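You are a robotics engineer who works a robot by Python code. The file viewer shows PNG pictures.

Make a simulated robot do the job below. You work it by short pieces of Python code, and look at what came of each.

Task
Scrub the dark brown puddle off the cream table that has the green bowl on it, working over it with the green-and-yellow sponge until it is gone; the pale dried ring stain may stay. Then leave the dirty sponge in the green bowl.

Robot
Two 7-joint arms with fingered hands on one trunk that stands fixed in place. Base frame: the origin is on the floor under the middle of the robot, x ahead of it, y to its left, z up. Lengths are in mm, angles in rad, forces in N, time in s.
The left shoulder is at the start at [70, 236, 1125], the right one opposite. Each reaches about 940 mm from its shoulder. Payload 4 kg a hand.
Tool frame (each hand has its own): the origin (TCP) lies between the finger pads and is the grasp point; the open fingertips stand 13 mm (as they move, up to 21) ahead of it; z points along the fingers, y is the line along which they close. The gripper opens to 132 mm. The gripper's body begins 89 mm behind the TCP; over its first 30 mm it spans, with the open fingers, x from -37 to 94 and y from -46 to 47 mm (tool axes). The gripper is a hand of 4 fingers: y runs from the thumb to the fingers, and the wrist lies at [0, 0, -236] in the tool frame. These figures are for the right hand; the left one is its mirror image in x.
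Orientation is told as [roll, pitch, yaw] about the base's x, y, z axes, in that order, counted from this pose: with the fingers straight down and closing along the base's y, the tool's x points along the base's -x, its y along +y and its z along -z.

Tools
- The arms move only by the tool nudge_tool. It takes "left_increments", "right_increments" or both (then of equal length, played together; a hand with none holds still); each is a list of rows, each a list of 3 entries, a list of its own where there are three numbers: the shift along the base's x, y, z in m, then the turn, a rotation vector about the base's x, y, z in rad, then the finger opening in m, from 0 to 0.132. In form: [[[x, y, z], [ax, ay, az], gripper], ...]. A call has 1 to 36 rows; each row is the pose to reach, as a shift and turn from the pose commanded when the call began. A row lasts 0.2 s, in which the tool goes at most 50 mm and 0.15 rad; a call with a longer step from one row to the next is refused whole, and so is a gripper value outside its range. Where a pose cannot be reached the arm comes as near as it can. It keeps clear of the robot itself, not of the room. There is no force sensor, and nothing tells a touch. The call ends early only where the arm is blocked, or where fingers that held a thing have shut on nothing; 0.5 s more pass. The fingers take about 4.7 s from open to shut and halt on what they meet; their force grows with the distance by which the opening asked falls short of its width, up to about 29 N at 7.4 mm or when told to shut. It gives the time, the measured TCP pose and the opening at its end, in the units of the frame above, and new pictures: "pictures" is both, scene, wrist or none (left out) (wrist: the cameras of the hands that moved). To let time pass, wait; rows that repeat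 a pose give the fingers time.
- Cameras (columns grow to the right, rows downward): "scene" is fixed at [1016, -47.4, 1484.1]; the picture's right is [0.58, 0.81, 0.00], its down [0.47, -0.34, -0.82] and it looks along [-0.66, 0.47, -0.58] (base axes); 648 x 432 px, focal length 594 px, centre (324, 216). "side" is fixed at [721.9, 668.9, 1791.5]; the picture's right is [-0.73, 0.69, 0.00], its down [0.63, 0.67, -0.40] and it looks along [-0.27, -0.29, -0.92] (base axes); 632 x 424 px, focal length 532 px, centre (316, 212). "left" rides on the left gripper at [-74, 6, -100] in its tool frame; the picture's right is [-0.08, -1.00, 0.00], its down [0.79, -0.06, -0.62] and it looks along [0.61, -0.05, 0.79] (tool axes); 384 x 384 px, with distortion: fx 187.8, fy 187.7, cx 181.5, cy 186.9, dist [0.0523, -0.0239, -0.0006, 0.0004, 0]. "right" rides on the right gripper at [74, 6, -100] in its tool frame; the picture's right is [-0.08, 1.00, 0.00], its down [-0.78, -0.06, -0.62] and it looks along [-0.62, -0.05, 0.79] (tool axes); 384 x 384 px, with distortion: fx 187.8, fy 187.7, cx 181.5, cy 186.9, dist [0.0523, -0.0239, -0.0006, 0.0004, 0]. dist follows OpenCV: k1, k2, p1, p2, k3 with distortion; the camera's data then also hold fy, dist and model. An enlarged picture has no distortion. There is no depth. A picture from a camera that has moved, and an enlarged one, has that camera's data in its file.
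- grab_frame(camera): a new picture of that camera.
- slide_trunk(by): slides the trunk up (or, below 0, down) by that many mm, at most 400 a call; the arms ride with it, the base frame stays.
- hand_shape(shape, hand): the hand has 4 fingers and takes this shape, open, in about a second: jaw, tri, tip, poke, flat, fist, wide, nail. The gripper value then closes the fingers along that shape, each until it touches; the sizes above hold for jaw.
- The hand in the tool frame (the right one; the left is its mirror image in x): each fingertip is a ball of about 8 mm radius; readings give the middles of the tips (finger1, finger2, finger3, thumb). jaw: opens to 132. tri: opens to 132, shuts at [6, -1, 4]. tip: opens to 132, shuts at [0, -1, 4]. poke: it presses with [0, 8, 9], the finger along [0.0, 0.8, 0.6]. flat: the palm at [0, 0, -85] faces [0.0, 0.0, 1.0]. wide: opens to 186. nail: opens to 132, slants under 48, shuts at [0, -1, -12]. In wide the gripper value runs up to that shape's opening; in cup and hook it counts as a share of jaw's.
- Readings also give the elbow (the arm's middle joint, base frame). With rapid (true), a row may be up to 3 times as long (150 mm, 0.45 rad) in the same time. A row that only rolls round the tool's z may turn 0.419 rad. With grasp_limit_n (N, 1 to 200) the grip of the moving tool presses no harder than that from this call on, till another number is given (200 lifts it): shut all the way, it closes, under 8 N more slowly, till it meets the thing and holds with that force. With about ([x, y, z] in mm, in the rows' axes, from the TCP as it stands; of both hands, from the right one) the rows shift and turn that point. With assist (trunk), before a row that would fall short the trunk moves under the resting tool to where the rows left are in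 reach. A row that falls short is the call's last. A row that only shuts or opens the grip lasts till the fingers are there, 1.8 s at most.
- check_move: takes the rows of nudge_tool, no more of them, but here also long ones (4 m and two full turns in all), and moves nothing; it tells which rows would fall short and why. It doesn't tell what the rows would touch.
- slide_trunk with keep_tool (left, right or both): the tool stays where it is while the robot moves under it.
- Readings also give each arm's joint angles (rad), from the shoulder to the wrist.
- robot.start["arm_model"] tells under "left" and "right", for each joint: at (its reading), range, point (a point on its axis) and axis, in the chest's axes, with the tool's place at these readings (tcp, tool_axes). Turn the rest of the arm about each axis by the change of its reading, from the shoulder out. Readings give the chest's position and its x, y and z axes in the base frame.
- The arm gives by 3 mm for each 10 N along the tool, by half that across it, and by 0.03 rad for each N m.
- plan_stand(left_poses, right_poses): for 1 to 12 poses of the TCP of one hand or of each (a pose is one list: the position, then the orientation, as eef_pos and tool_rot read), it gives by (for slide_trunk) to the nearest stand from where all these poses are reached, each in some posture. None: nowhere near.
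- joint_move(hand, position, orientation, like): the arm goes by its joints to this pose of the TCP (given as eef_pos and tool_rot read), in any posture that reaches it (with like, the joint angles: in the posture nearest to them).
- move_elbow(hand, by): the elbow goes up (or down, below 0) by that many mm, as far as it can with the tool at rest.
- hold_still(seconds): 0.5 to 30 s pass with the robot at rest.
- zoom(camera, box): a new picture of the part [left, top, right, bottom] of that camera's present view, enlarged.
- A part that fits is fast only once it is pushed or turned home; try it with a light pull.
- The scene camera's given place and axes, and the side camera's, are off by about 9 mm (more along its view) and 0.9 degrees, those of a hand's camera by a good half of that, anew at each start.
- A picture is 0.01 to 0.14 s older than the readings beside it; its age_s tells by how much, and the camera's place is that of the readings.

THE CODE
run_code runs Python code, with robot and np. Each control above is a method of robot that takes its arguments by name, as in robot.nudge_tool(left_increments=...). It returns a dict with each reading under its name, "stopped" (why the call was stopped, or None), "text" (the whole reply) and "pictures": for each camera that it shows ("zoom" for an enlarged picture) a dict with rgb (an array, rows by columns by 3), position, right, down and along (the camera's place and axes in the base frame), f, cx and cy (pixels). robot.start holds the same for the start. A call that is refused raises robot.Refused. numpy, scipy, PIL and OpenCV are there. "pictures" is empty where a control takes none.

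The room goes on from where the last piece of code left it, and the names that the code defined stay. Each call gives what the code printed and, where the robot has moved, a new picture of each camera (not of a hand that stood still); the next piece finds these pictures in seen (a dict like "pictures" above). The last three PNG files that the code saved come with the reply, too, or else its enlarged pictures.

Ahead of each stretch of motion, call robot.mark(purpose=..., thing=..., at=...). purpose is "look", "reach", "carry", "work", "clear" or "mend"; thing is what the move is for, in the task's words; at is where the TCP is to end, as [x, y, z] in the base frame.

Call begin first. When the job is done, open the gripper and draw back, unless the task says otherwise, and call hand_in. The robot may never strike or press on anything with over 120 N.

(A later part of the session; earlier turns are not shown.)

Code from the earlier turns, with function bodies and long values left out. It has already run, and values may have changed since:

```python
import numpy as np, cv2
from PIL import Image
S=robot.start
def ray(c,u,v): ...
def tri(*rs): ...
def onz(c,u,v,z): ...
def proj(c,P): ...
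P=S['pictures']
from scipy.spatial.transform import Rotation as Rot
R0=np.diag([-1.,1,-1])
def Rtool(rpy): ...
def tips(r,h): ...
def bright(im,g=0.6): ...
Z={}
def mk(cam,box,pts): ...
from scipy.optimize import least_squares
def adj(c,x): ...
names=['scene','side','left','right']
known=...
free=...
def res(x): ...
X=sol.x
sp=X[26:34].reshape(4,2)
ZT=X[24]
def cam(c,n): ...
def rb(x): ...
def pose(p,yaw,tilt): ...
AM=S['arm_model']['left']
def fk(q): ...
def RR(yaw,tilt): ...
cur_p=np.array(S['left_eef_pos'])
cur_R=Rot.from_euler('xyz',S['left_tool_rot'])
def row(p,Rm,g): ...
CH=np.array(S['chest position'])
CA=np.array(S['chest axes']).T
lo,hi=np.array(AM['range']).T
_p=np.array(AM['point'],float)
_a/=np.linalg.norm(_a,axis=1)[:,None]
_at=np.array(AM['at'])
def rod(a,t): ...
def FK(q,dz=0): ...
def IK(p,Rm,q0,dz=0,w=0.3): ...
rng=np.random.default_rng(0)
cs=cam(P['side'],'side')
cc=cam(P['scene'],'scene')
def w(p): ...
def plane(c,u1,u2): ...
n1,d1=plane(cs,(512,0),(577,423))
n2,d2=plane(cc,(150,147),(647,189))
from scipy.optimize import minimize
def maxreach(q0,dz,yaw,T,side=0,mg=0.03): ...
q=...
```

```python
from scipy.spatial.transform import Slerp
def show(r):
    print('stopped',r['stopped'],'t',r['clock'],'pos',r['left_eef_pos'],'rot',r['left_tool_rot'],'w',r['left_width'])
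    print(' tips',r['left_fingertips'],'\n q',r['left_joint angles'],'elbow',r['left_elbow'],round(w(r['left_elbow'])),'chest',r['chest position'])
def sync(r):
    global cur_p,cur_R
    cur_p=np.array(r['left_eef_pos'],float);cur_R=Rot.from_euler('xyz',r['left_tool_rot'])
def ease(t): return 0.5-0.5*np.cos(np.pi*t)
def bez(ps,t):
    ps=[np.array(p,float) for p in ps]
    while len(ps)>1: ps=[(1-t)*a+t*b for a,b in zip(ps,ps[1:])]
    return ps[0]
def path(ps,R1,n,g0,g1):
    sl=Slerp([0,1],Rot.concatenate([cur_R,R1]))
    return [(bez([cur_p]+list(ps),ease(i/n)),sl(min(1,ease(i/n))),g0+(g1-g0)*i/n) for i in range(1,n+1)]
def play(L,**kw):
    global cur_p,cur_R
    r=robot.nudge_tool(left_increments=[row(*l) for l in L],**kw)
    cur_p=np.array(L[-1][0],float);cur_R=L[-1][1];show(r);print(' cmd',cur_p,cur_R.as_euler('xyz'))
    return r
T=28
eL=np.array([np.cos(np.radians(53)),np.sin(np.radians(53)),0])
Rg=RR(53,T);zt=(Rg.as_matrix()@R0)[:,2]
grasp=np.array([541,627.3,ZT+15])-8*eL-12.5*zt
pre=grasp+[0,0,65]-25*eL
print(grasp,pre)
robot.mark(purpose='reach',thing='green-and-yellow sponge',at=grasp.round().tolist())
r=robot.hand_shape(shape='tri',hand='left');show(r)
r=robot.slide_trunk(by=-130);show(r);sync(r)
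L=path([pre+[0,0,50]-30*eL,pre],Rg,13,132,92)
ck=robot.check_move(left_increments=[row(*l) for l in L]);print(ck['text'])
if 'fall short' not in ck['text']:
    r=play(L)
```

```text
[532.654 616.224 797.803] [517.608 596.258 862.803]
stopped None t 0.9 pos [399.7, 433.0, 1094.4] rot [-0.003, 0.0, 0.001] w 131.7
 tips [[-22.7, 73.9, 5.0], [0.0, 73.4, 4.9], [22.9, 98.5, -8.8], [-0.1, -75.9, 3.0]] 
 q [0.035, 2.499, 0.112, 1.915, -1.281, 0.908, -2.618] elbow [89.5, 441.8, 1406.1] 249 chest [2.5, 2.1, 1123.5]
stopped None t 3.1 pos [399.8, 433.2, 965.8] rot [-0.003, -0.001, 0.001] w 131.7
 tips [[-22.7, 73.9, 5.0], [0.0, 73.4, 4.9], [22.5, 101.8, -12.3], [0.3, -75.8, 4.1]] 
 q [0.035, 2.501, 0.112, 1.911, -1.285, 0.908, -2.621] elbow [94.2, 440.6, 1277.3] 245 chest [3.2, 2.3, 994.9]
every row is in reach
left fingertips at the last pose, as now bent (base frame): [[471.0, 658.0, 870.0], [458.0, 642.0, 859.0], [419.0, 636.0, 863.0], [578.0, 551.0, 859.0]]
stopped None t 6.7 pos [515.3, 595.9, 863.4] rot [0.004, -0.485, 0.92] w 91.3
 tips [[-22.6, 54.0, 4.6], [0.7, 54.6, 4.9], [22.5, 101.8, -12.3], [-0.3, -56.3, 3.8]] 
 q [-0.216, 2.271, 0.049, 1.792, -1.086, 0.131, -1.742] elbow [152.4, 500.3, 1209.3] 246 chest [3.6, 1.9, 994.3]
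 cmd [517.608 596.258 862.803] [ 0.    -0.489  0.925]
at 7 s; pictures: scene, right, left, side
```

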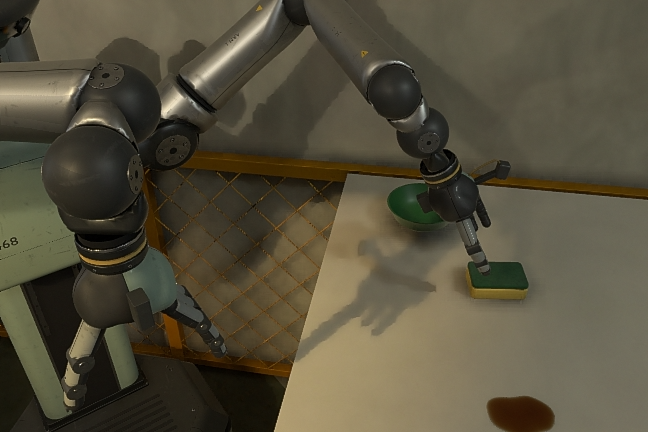

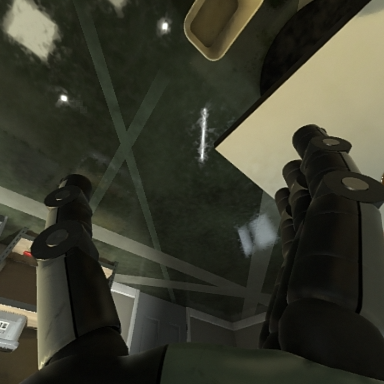

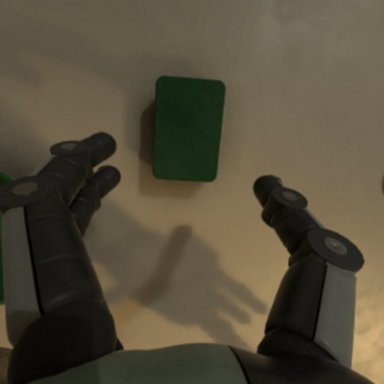

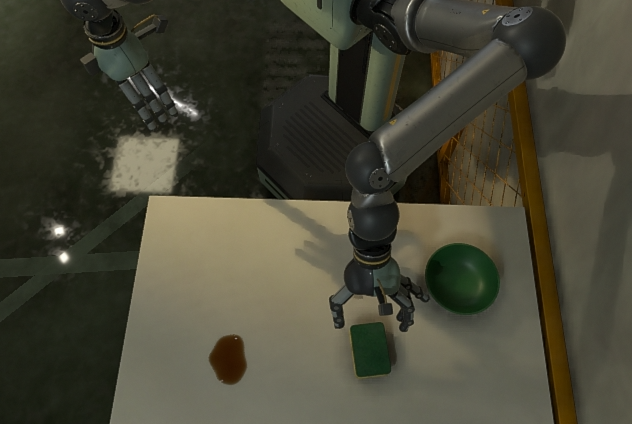

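```python
rpre=r;t2=tips(r,'left')
Z['s2'],i1=mk('scene',[440,195,560,305],t2)
Z['d2'],i2=mk('side',[315,280,445,385],t2)
Z['l2'],i3=mk('left',[125,60,255,190],[np.r_[p,X[25]] for p in sp])
Z['l3'],i4=mk('left',[70,70,300,240],t2)
Image.fromarray(cv2.resize(i1,None,fx=2,fy=2)).save('a.png');Image.fromarray(cv2.resize(i2,None,fx=2,fy=2)).save('b.png');Image.fromarray(cv2.resize(np.hstack([i3,i4]),None,fx=2,fy=2)).save('c.png')
```

```text
scene [485.7 646.2 870.1] [207.6 123.7] 18.0
scene [472.8 630.2 858.9] [157.8 142.1] 17.9
scene [418.7 637.  864.2] [84.2 71.1] 17.3
scene [561.4 563.5 860. ] [201.4 302.6] 19.6
side [485.7 646.2 870.1] [422.5 202.8] 18.7
side [472.8 630.2 858.9] [411.6 160.6] 18.4
side [418.7 637.  864.2] [508.5  84.6] 18.2
side [561.4 563.5 860. ] [159.2 189.1] 18.5
left [538.5 570.2 800.4] [253.  352.4] 23.8
left [486.6 609.3 800.4] [ 58.1 340.8] 24.2
left [543.4 684.  800.4] [69.1 31.5] 26.6
left [595.  645.7 800.4] [280.2  47.9] 26.1
left [485.7 646.2 870.1] [ 28.1 164.2] 23.2
left [472.8 630.2 858.9] [ 40.3 219.9] 20.5
left [418.7 637.  864.2] [-90.3 284.6] 20.9
left [561.4 563.5 860. ] [319.5 237. ] 19.8
at 7 s; pictures: a.png, b.png, c.png
```

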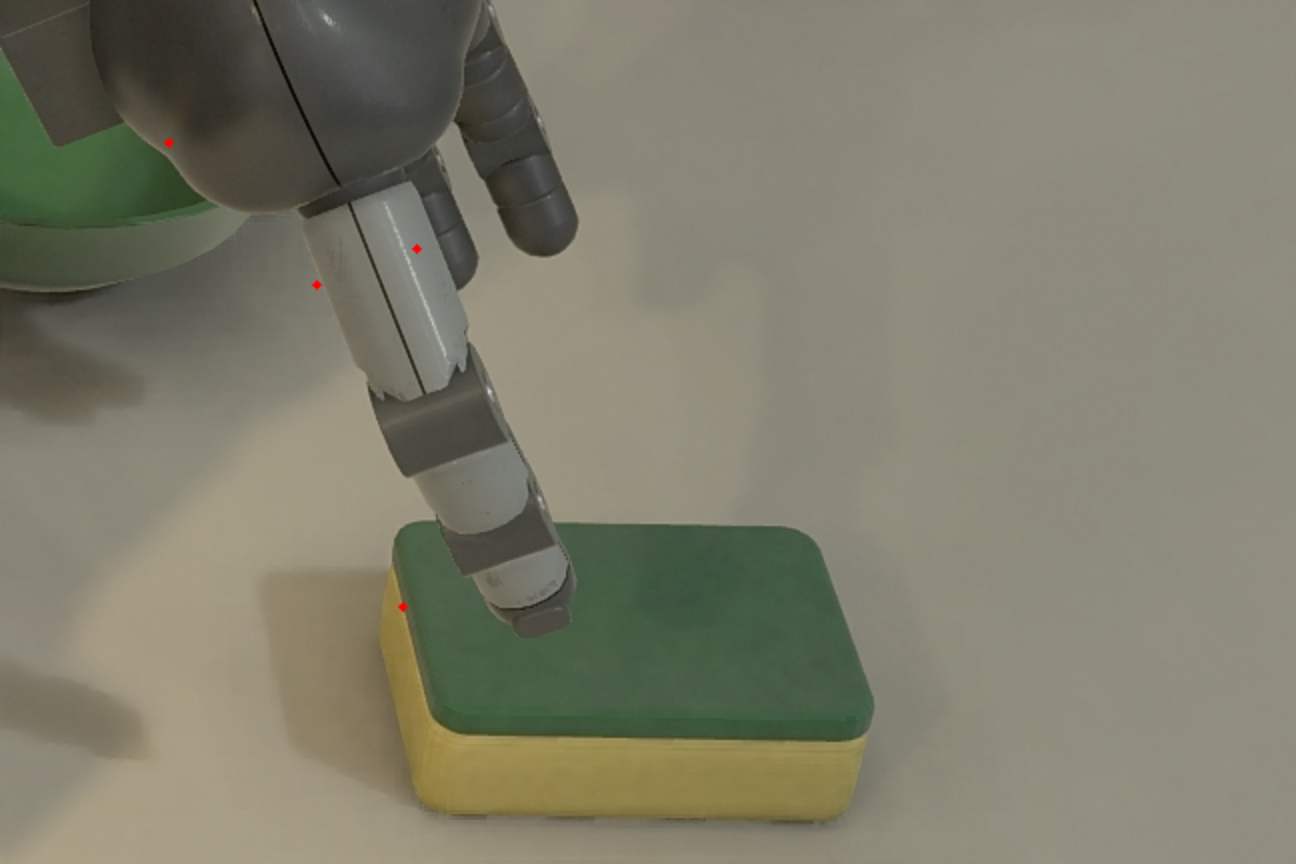

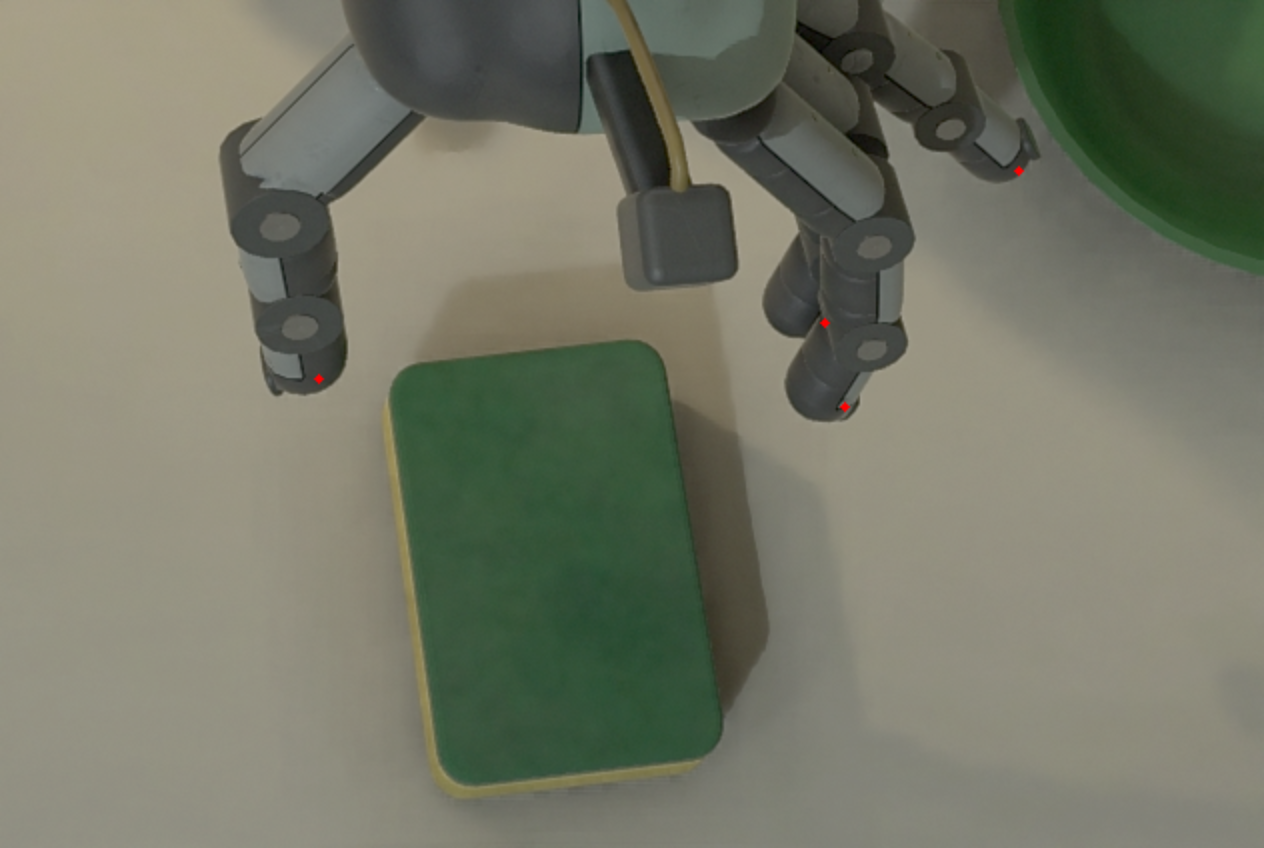

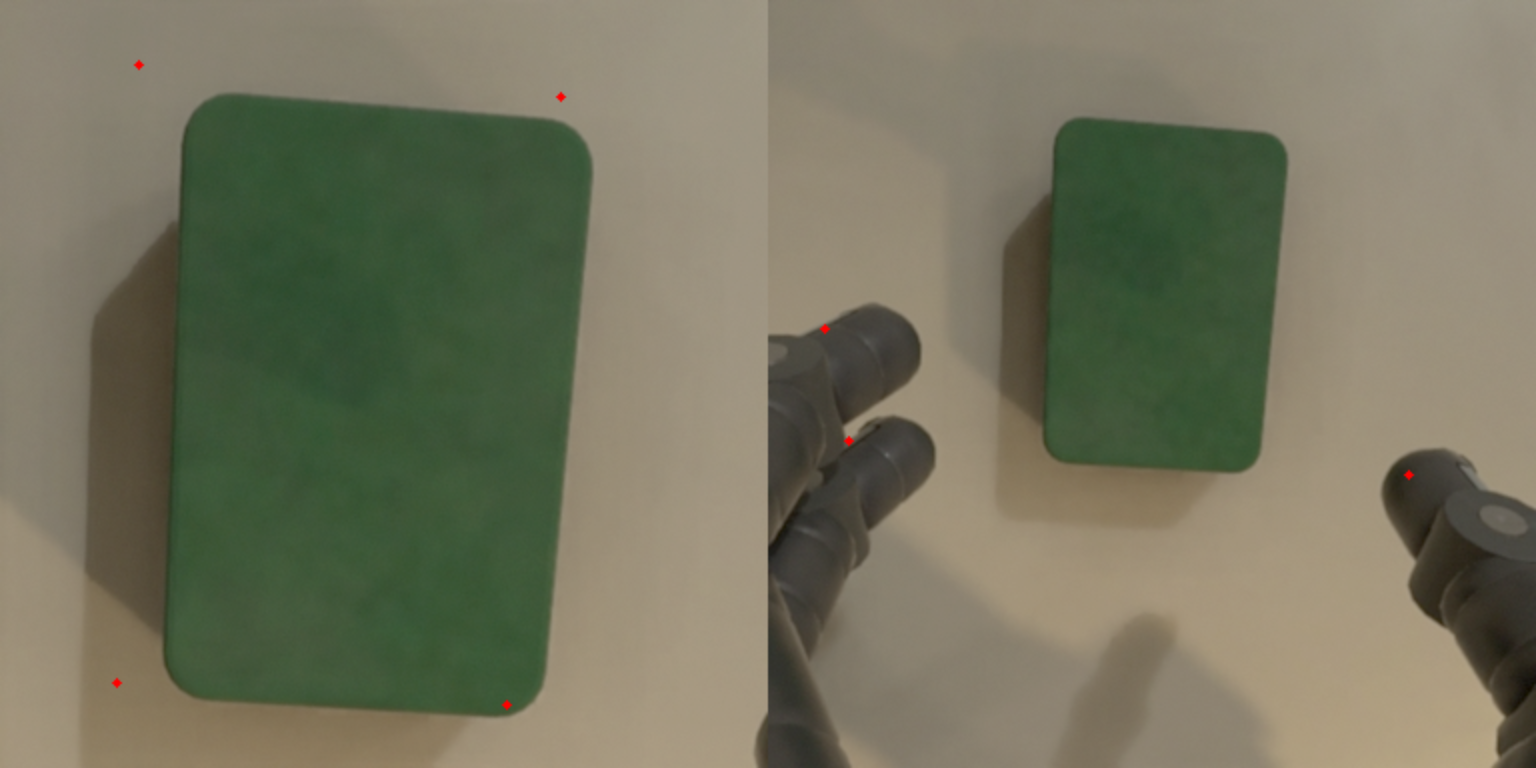

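```python
h=lambda u,v:(u/2,v/2)
known+=[('scene',Z['s2'],t2[0],h(542,221)),('scene',Z['s2'],t2[1],h(443,257)),('scene',Z['s2'],t2[3],h(531,585)),
('side',Z['d2'],t2[0],h(822,384)),('side',Z['d2'],t2[1],h(799,301)),('side',Z['d2'],t2[2],h(998,147)),('side',Z['d2'],t2[3],h(305,354)),
('left',Z['l3'],t2[0],h(874-768,350)),('left',Z['l3'],t2[1],h(894-768,457)),('left',Z['l3'],t2[3],h(1426-768,490))]
for i,uv in enumerate([h(542,718),h(162,697),h(185,90),h(597,122)]): free[i][1].append(('left',Z['l2'],uv))
free[5][1].append(('right',rpre['pictures'].get('right',seen['right']),(215,147)))
sol=least_squares(lambda x:np.r_[res(x),(x[25]-x[24]-30)/1.],X,x_scale='jac');X=sol.x
print(X[:24].reshape(4,6),X[24:26],X[26:].reshape(-1,2),sol.fun.round(1))
print(np.sqrt(np.diag(np.linalg.inv(sol.jac.T@sol.jac)))[24:])
C={n:X[6*i:6*i+6] for i,n in enumerate(names)}
sp=X[26:34].reshape(4,2);print(sp.mean(0),[np.linalg.norm(sp[i]-sp[(i+1)%4]) for i in range(4)],[np.degrees(np.arctan2(*(sp[(i+1)%4]-sp[i])[::-1])) for i in range(4)])
```

```text
[[-9.436  0.659  0.744 -0.006 -0.016 -0.   ]
 [-0.995  4.201 -9.49   0.002  0.003 -0.004]
 [-6.54  -2.697 -5.027  0.002  0.002 -0.001]
 [ 0.135  2.383  3.035 -0.004 -0.003  0.004]] [772.565 802.396] [[539.368 571.102]
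 [487.572 610.068]
 [544.186 684.911]
 [595.664 646.664]
 [ 85.616 645.579]
 [650.414  79.344]
 [743.207 457.952]] [-1.6  0.1  0.1 -0.5 -1.5 -0.  -0.2  0.7 -0.9  0.1  0.3 -0.3 -1.8 -0.7 -0.8  0.3  0.3 -0.1  0.   0.7  0.5 -0.6 -0.5  0.7  0.1  0.5 -0.2  0.7  0.4
  0.5 -0.6 -0.3  0.6 -0.6 -0.6  0.3  0.1  0.2 -0.4  0.1 -0.3  0.1  0.  -0.1 -0.5 -0.1  0.2 -0.3 -0.5 -0.3 -0.7 -0.2 -0.2 -1.   0.4  0.2  0.7  0.2
 -0.3  0.9 -0.1  0.4 -0.1  0.2 -0.4 -0.1  0.1 -0.2 -0.1 -0.4  0.5 -0.1 -0.1  0.1 -0.5 -0.  -0.1 -0.  -0.4 -0.2 -0.  -0.  -0.1  0.1 -0.1 -0.1  0.2
 -0.3  0.2  0.1  0.1  0.   0.1 -0.2  0.6 -0.1  0.4  0.  -0.2 -0.1 -0.2 -0.3  0.3  0.1  0.9 -0.1 -0.1  0.4 -0.2  0.5 -0.2]
[1.423 1.235 0.812 0.8   0.856 0.798 0.825 0.904 0.814 0.878 2.276 1.734 1.881 1.862 1.146 1.275]
[541.697 628.186] [np.float64(64.817041251931), np.float64(93.84410221502768), np.float64(64.13079336848435), np.float64(94.22770104261974)] [np.float64(143.0461041505399), np.float64(52.89444500596586), np.float64(-36.61179857084268), np.float64(-126.68696378960774)]
at 7 s; pictures: none, as the robot has not moved
```

```python
ZT=X[24]
grasp=np.r_[sp.mean(0),ZT+15]-7*eL-4.5*zt
robot.mark(purpose='reach',thing='green-and-yellow sponge',at=grasp.round().tolist())
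sync(r)
L=path([grasp+[0,0,30],grasp],Rg,7,92,80)
r=play(L)
print(tips(r,'left'))
r=play([(grasp,Rg,0)]*2,grasp_limit_n=22)
print(tips(r,'left'));rg=r
i1=robot.zoom(camera='scene',box=[440,225,560,315])['pictures']['zoom'];i2=robot.zoom(camera='side',box=[315,300,445,395])['pictures']['zoom']
Image.fromarray(bright(np.vstack([i1['rgb'][:,:632],i2['rgb']]))).save('a.png')
```

```text
stopped None t 8.6 pos [537.2, 620.6, 791.5] rot [-0.004, -0.493, 0.935] w 80.3
 tips [[-22.8, 48.1, 5.5], [0.4, 48.0, 4.6], [22.5, 101.8, -12.3], [-0.1, -50.2, 4.5]] 
 q [-0.407, 2.217, 0.052, 1.71, -0.951, 0.035, -1.745] elbow [182.4, 510.1, 1177.0] 232 chest [3.8, 2.0, 994.3]
 cmd [536.213 620.908 791.539] [-0.    -0.489  0.925]
[[512.043 667.477 797.276]
 [499.732 650.633 787.089]
 [440.141 660.603 791.328]
 [578.866 592.488 787.76 ]]
stopped None t 13.9 pos [537.0, 619.6, 791.8] rot [-0.005, -0.493, 0.935] w 19.9
 tips [[-22.4, -4.7, 1.5], [-0.8, -1.0, 5.3], [23.3, 87.2, -2.5], [-0.2, -37.4, 2.3]] 
 q [-0.405, 2.217, 0.052, 1.71, -0.951, 0.037, -1.745] elbow [182.4, 510.1, 1177.0] 232 chest [3.7, 1.8, 994.4]
 cmd [536.213 620.908 791.539] [-0.    -0.489  0.925]
[[552.92  633.244 801.101]
 [539.732 621.574 787.514]
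 [454.061 654.087 782.591]
 [567.799 598.331 790.033]]
at 14 s; pictures: scene, left, side, a.png
```

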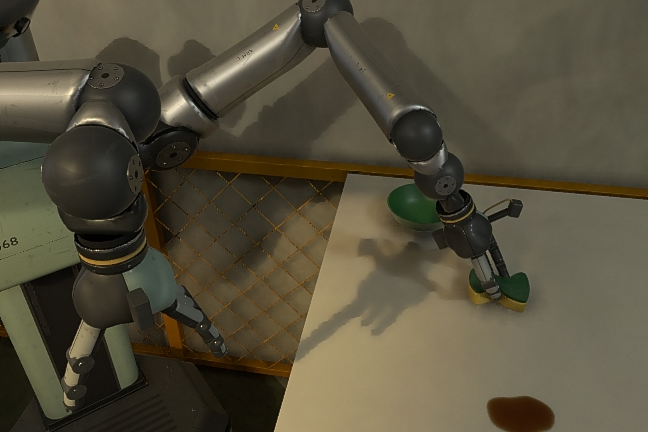

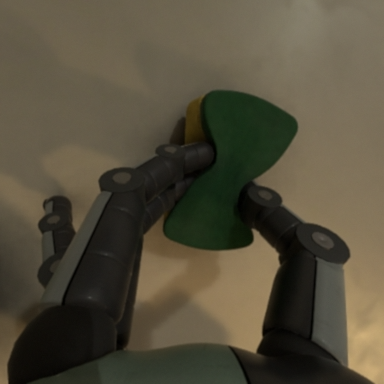

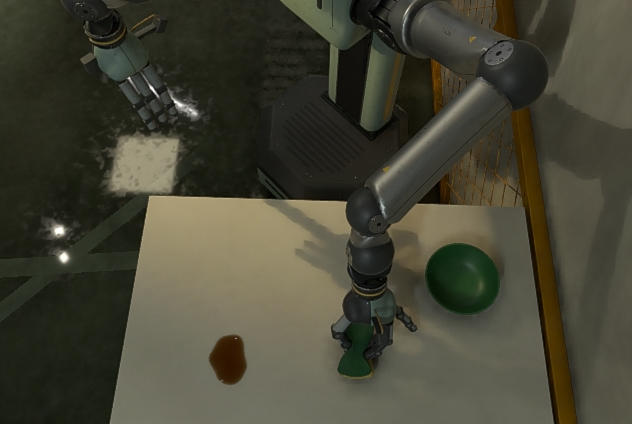

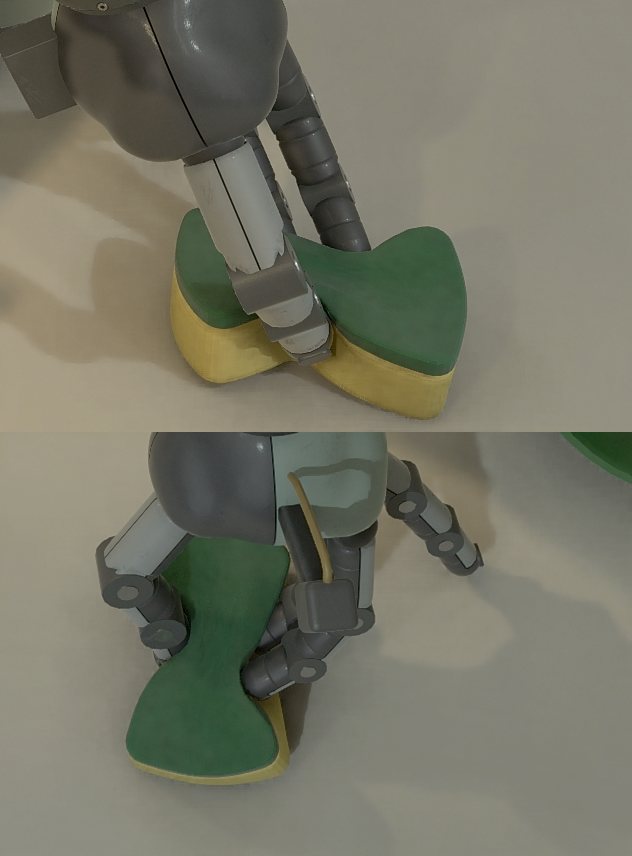

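```python
robot.mark(purpose='mend',thing='green-and-yellow sponge',at=grasp.round().tolist())
r=play([(grasp,Rg,42)])
print(tips(r,'left'));rg=r
i1=robot.zoom(camera='scene',box=[440,225,560,315])['pictures']['zoom'];i2=robot.zoom(camera='side',box=[315,300,445,395])['pictures']['zoom']
Image.fromarray(bright(np.vstack([i1['rgb'][:,:632],i2['rgb']]))).save('a.png')
```

```text
stopped None t 15.6 pos [536.7, 619.8, 791.3] rot [-0.004, -0.493, 0.935] w 33.6
 tips [[-22.8, 20.2, 3.8], [-0.2, 23.0, 4.5], [23.3, 87.2, -2.5], [-0.3, -24.2, 2.6]] 
 q [-0.407, 2.217, 0.052, 1.71, -0.951, 0.035, -1.745] elbow [182.4, 510.1, 1177.0] 232 chest [3.8, 1.9, 994.3]
 cmd [536.213 620.908 791.539] [-0.    -0.489  0.925]
[[533.477 649.424 798.672]
 [519.604 635.337 787.35 ]
 [453.739 654.253 782.168]
 [557.04  606.589 789.237]]
at 16 s; pictures: scene, left, side, a.png
```

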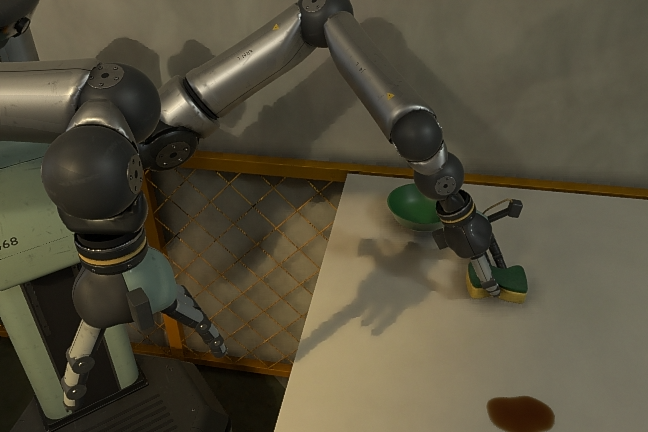

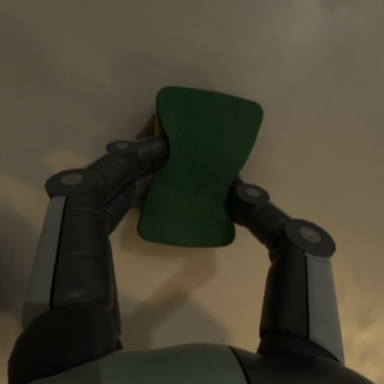

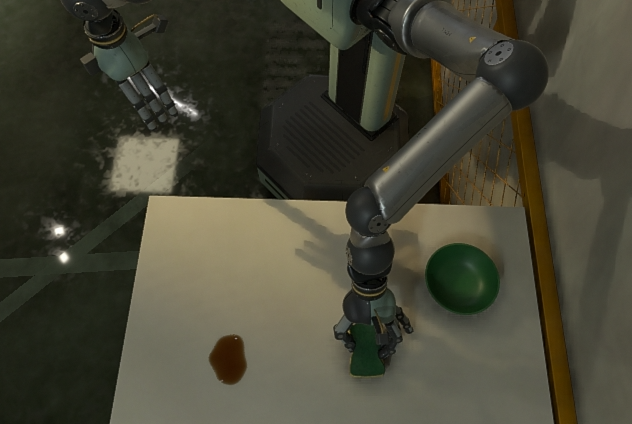

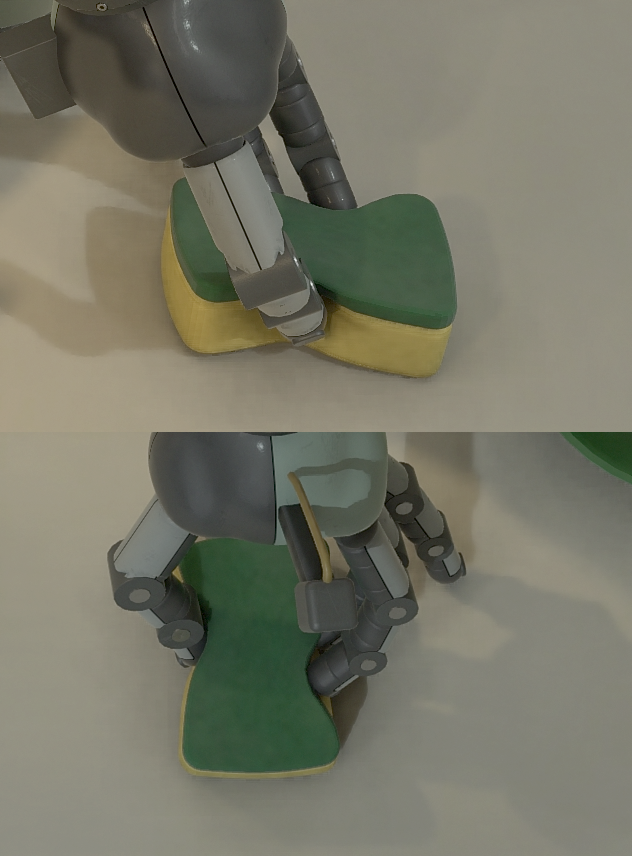

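```python
print(robot.check_move(left_increments=[row(grasp,Rg,42)])['text'])
g=robot.grab_frame(camera='left');print(g['text'])
def mk2(cn,box,pts):
    z=cam(robot.zoom(camera=cn,box=box)['pictures']['zoom'],cn)
    im=bright(z['rgb']).copy()
    for p in pts: cv2.circle(im,tuple(int(round(t)) for t in proj(z,p)),2,(255,0,0),-1)
    return z,im
t3=tips(r,'left')
za,i1=mk2('side',[315,300,445,395],t3);zb,i2=mk2('left',[0,60,300,330],t3);zc,i3=mk2('scene',[440,225,560,315],t3)
Image.fromarray(cv2.resize(i1,None,fx=2,fy=2)).save('a.png');Image.fromarray(cv2.resize(i2,None,fx=2,fy=2)).save('b.png');Image.fromarray(cv2.resize(i3,None,fx=2,fy=2)).save('c.png')
```

```text
every row is in reach
left fingertips at the last pose, as now bent (base frame): [[533.0, 652.0, 797.0], [518.0, 638.0, 786.0], [459.0, 655.0, 779.0], [561.0, 605.0, 788.0]]
taken
at 16 s; pictures: scene, side, a.png, b.png, c.png
```

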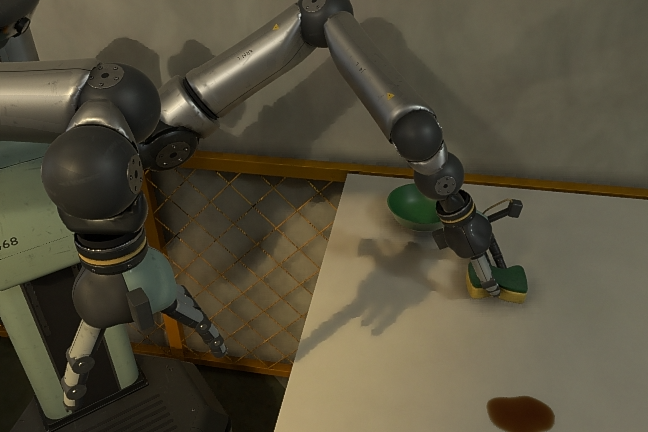

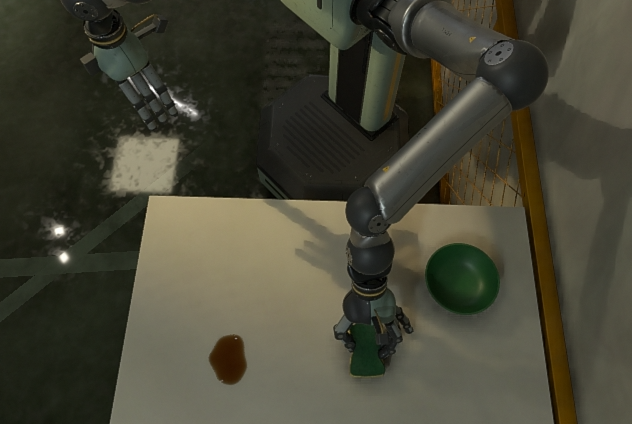

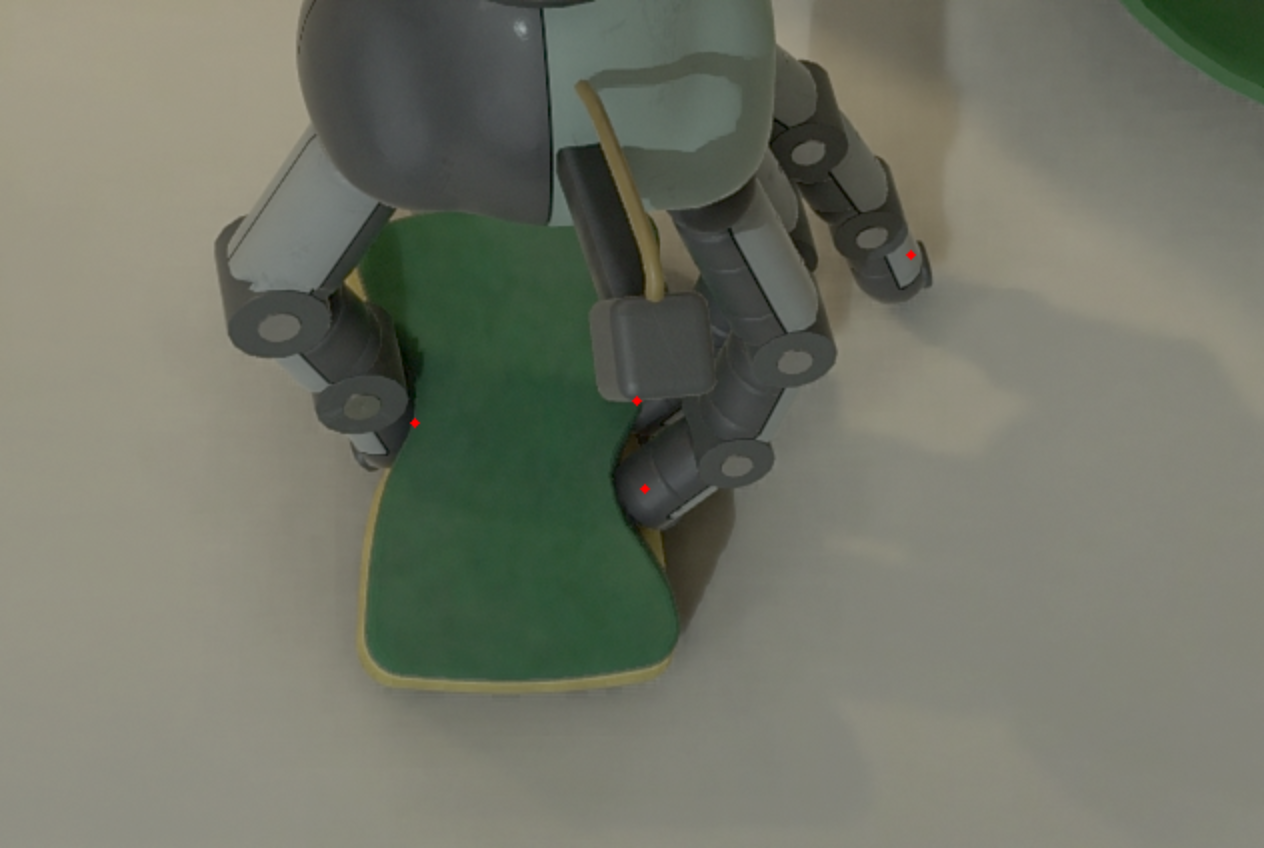

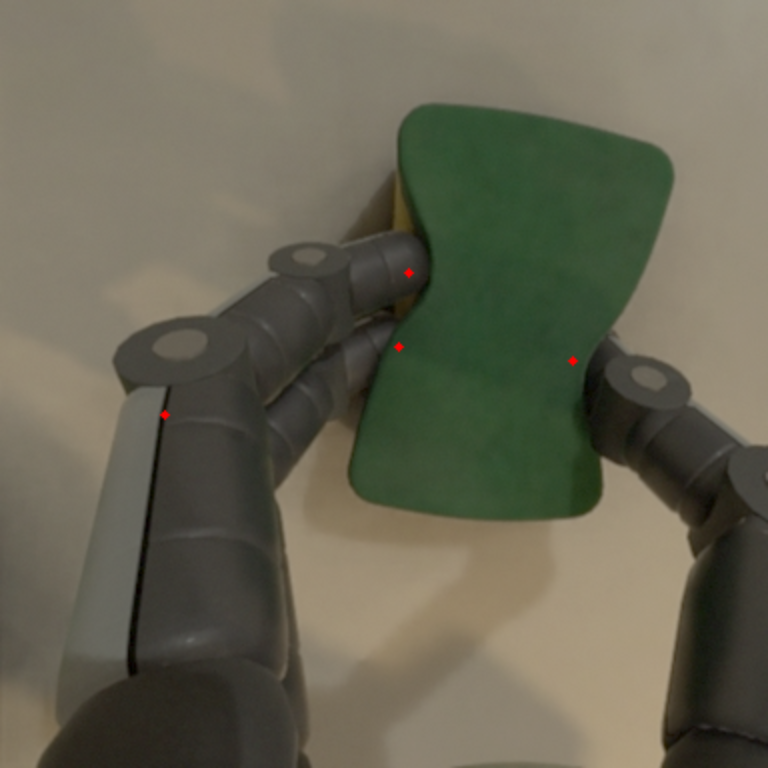

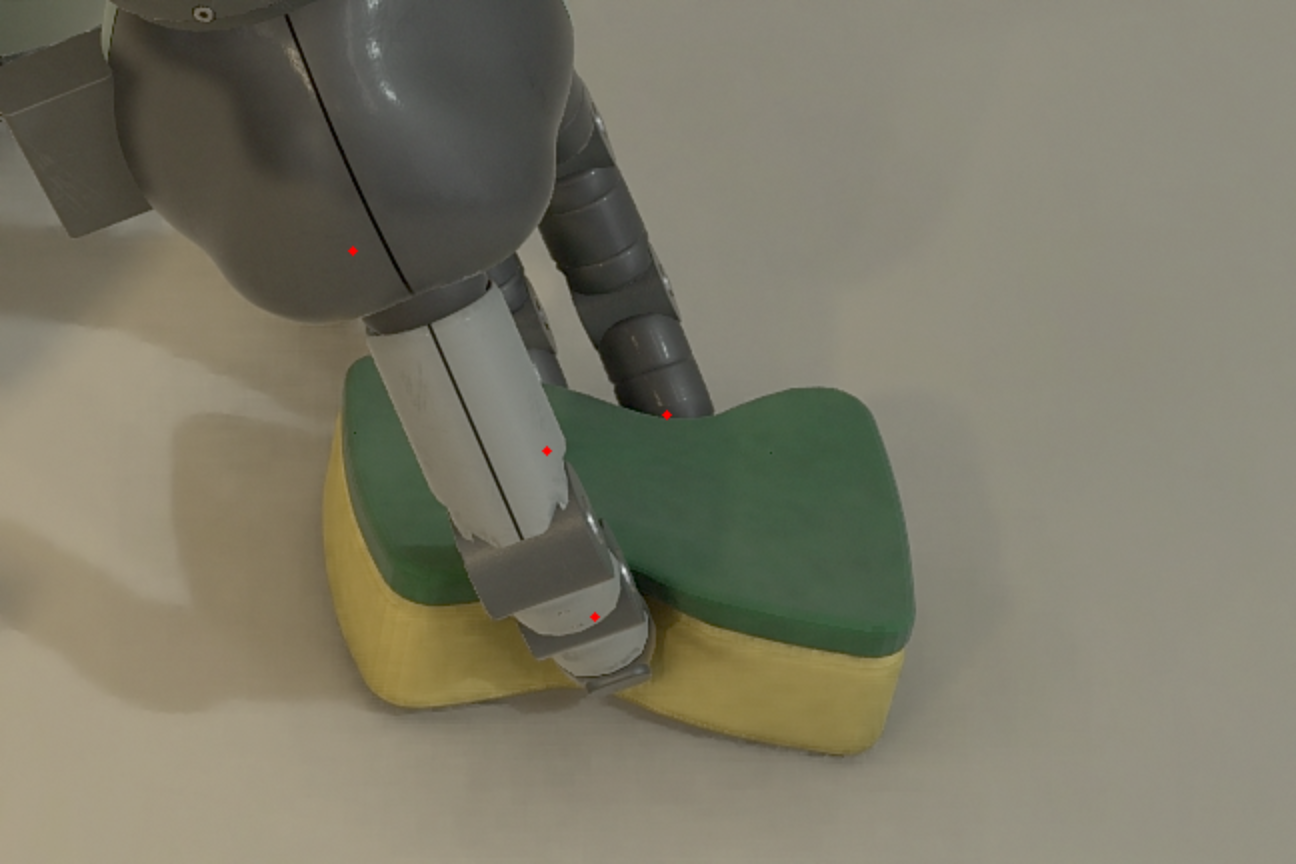

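```python
def RRR(yaw,tilt,roll): return Rot.from_euler('z',np.radians(yaw))*Rot.from_euler('x',np.radians(roll))*Rot.from_euler('y',-np.radians(tilt))
YW=10
e=np.array([np.cos(np.radians(YW)),np.sin(np.radians(YW)),0]);n=np.array([-e[1],e[0],0])
PC=np.array([743.,459,0])
def W(al,sd,z): return PC+(al-11)*e+sd*n+[0,0,z]
Rw=RRR(YW,27,5)
hov=W(0,70,812)
robot.mark(purpose='carry',thing='green-and-yellow sponge',at=hov.round().tolist())
L=path([grasp+[0,0,70],hov+[0,0,45],hov],Rw,14,42,42)
ck=robot.check_move(left_increments=[row(*l) for l in L]+[row(W(a_,s_,788),Rw,42) for a_,s_ in ((20,50),(20,-50),(-20,-55),(25,-55))]);print(ck['text'])
r=play(L)
t3=tips(r,'left');print(t3)
za,i1=mk2('side',[180,290,340,410],t3);zc,i3=mk2('scene',[470,310,630,430],t3)
Image.fromarray(cv2.resize(i1,None,fx=2,fy=2)).save('a.png');Image.fromarray(cv2.resize(i3,None,fx=2,fy=2)).save('c.png')
```

```text
every row is in reach
left fingertips at the last pose, as now bent (base frame): [[786.0, 432.0, 795.0], [765.0, 433.0, 785.0], [733.0, 486.0, 783.0], [774.0, 379.0, 782.0]]
stopped None t 19.2 pos [721.7, 524.3, 811.6] rot [0.091, -0.474, 0.134] w 37.7
 tips [[-22.4, 24.2, 6.4], [-0.2, 27.1, 6.1], [23.1, 101.0, -10.6], [0.3, -30.8, 4.4]] 
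 q [-0.848, 2.456, 0.37, 1.23, -0.705, 0.365, -2.391] elbow [294.7, 446.4, 1157.1] 107 chest [3.1, 2.1, 994.2]
 cmd [720.012 526.026 812.   ] [ 0.098 -0.469  0.13 ]
[[740.043 551.677 818.11 ]
 [719.831 551.839 808.477]
 [679.095 619.076 818.615]
 [728.728 494.701 805.074]]
at 19 s; pictures: scene, left, side, a.png, c.png
```

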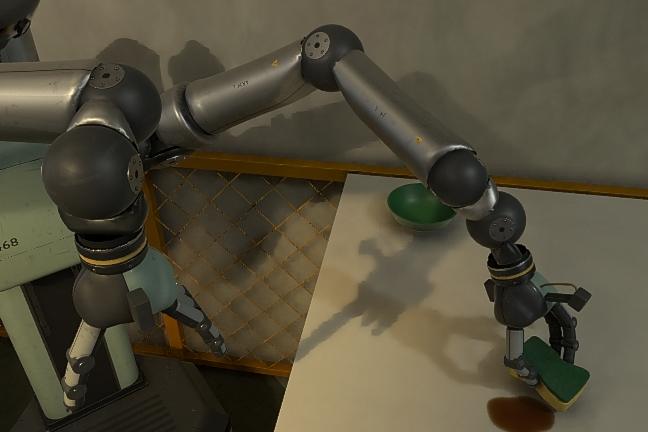

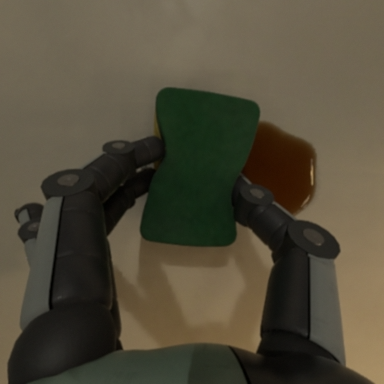

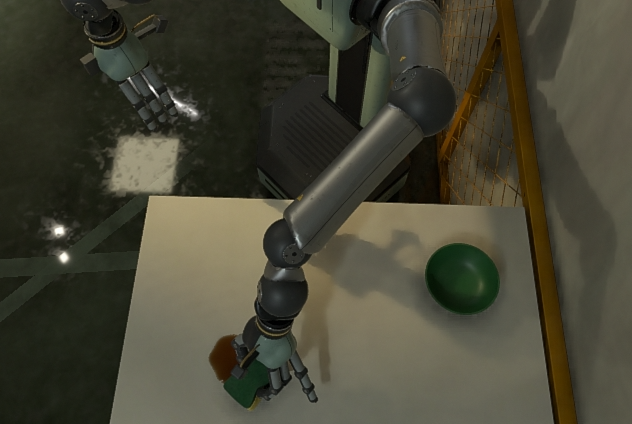

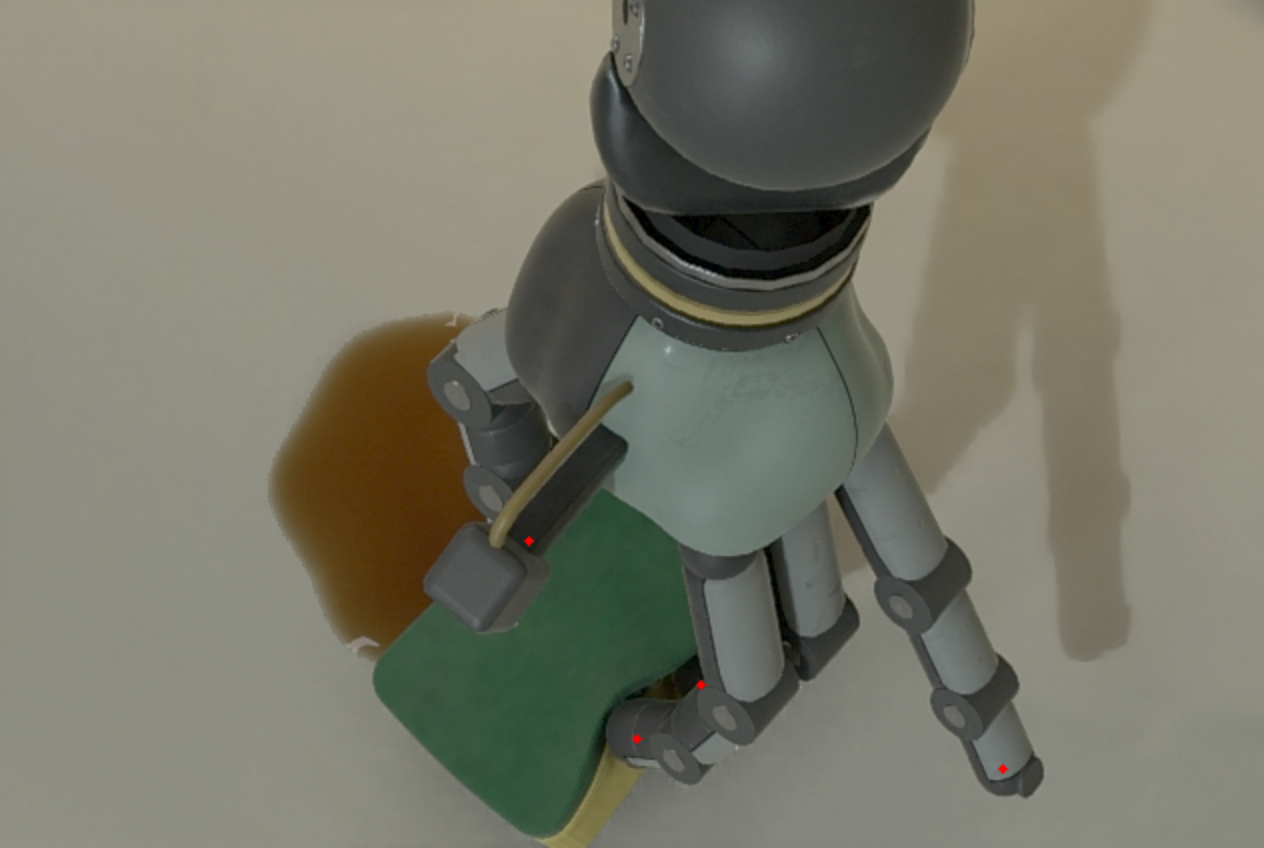

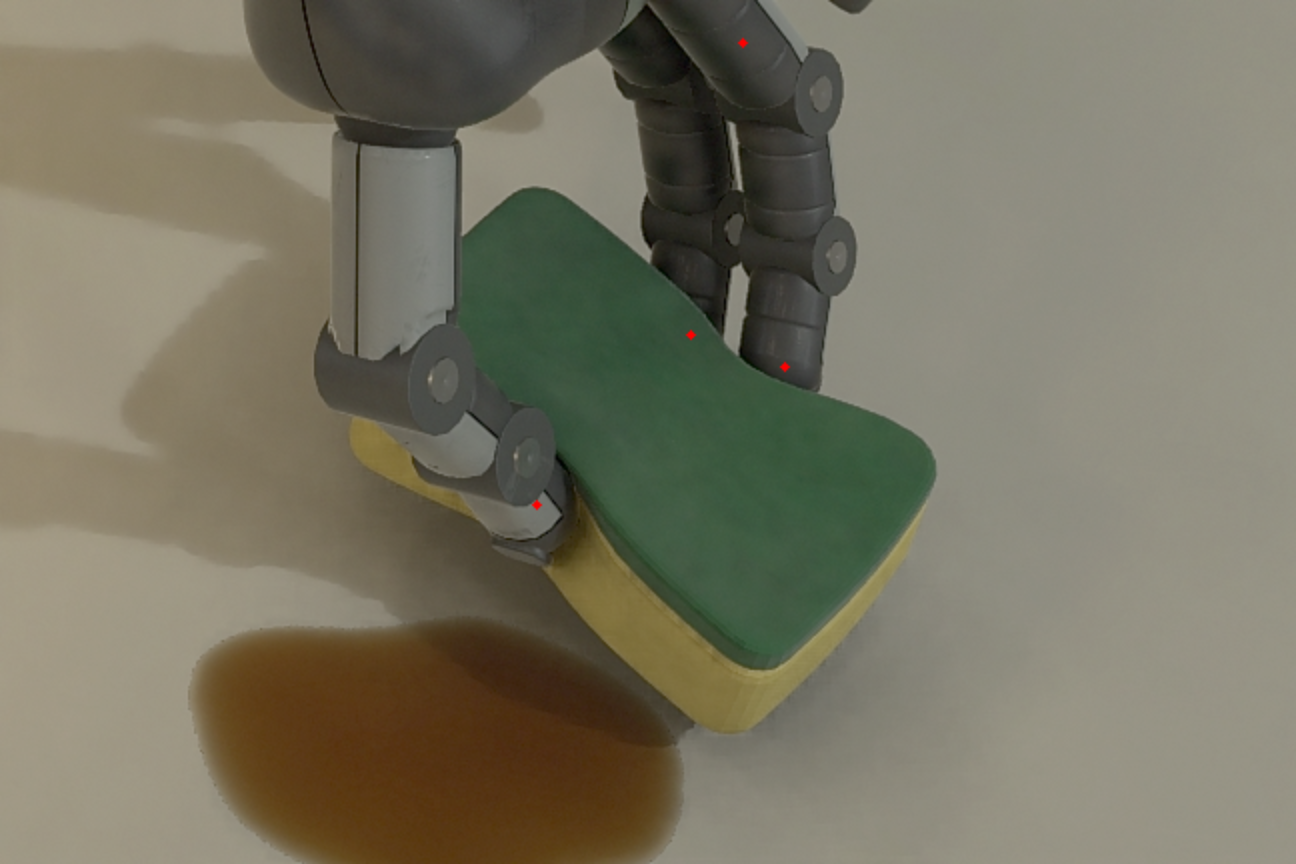

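```python
Rw=RRR(YW,27.5,1);ZW=788.5
robot.mark(purpose='work',thing='dark brown puddle',at=W(0,70,ZW).round().tolist())
L=path([W(0,70,ZW)],Rw,4,42,42)
for i in range(1,33):
    th=2*np.pi*i/16
    L.append((W((3 if i<=8 else 10)*np.sin(th),12+58*np.cos(th),ZW),Rw,42))
ck=robot.check_move(left_increments=[row(*l) for l in L]);print(ck['text'])
if 'fall short' not in ck['text']:
    r=play(L)
    t3=tips(r,'left');print(t3)
    za,i1=mk2('side',[160,290,320,410],[]);zc,i3=mk2('scene',[450,312,630,432],[])
    Image.fromarray(cv2.resize(i1,None,fx=2,fy=2)).save('a.png');Image.fromarray(cv2.resize(i3,None,fx=2,fy=2)).save('c.png')
```

```text
every row is in reach
left fingertips at the last pose, as now bent (base frame): [[739.0, 553.0, 794.0], [719.0, 553.0, 783.0], [678.0, 620.0, 789.0], [728.0, 494.0, 784.0]]
stopped None t 26.7 pos [719.0, 525.2, 788.5] rot [0.012, -0.484, 0.172] w 37.2
 tips [[-23.6, 25.2, 5.9], [-0.2, 27.1, 6.1], [23.1, 101.0, -10.6], [0.5, -32.4, 5.3]] 
 q [-0.902, 2.375, 0.456, 1.223, -0.7, 0.342, -2.423] elbow [292.6, 465.1, 1133.6] 122 chest [2.8, 1.9, 994.7]
 cmd [720.012 526.026 788.5  ] [ 0.02  -0.48   0.165]
[[737.822 554.117 794.527]
 [717.171 552.46  783.482]
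 [676.177 620.137 788.206]
 [726.706 493.72  783.232]]
at 27 s; pictures: scene, left, side, a.png, c.png
```

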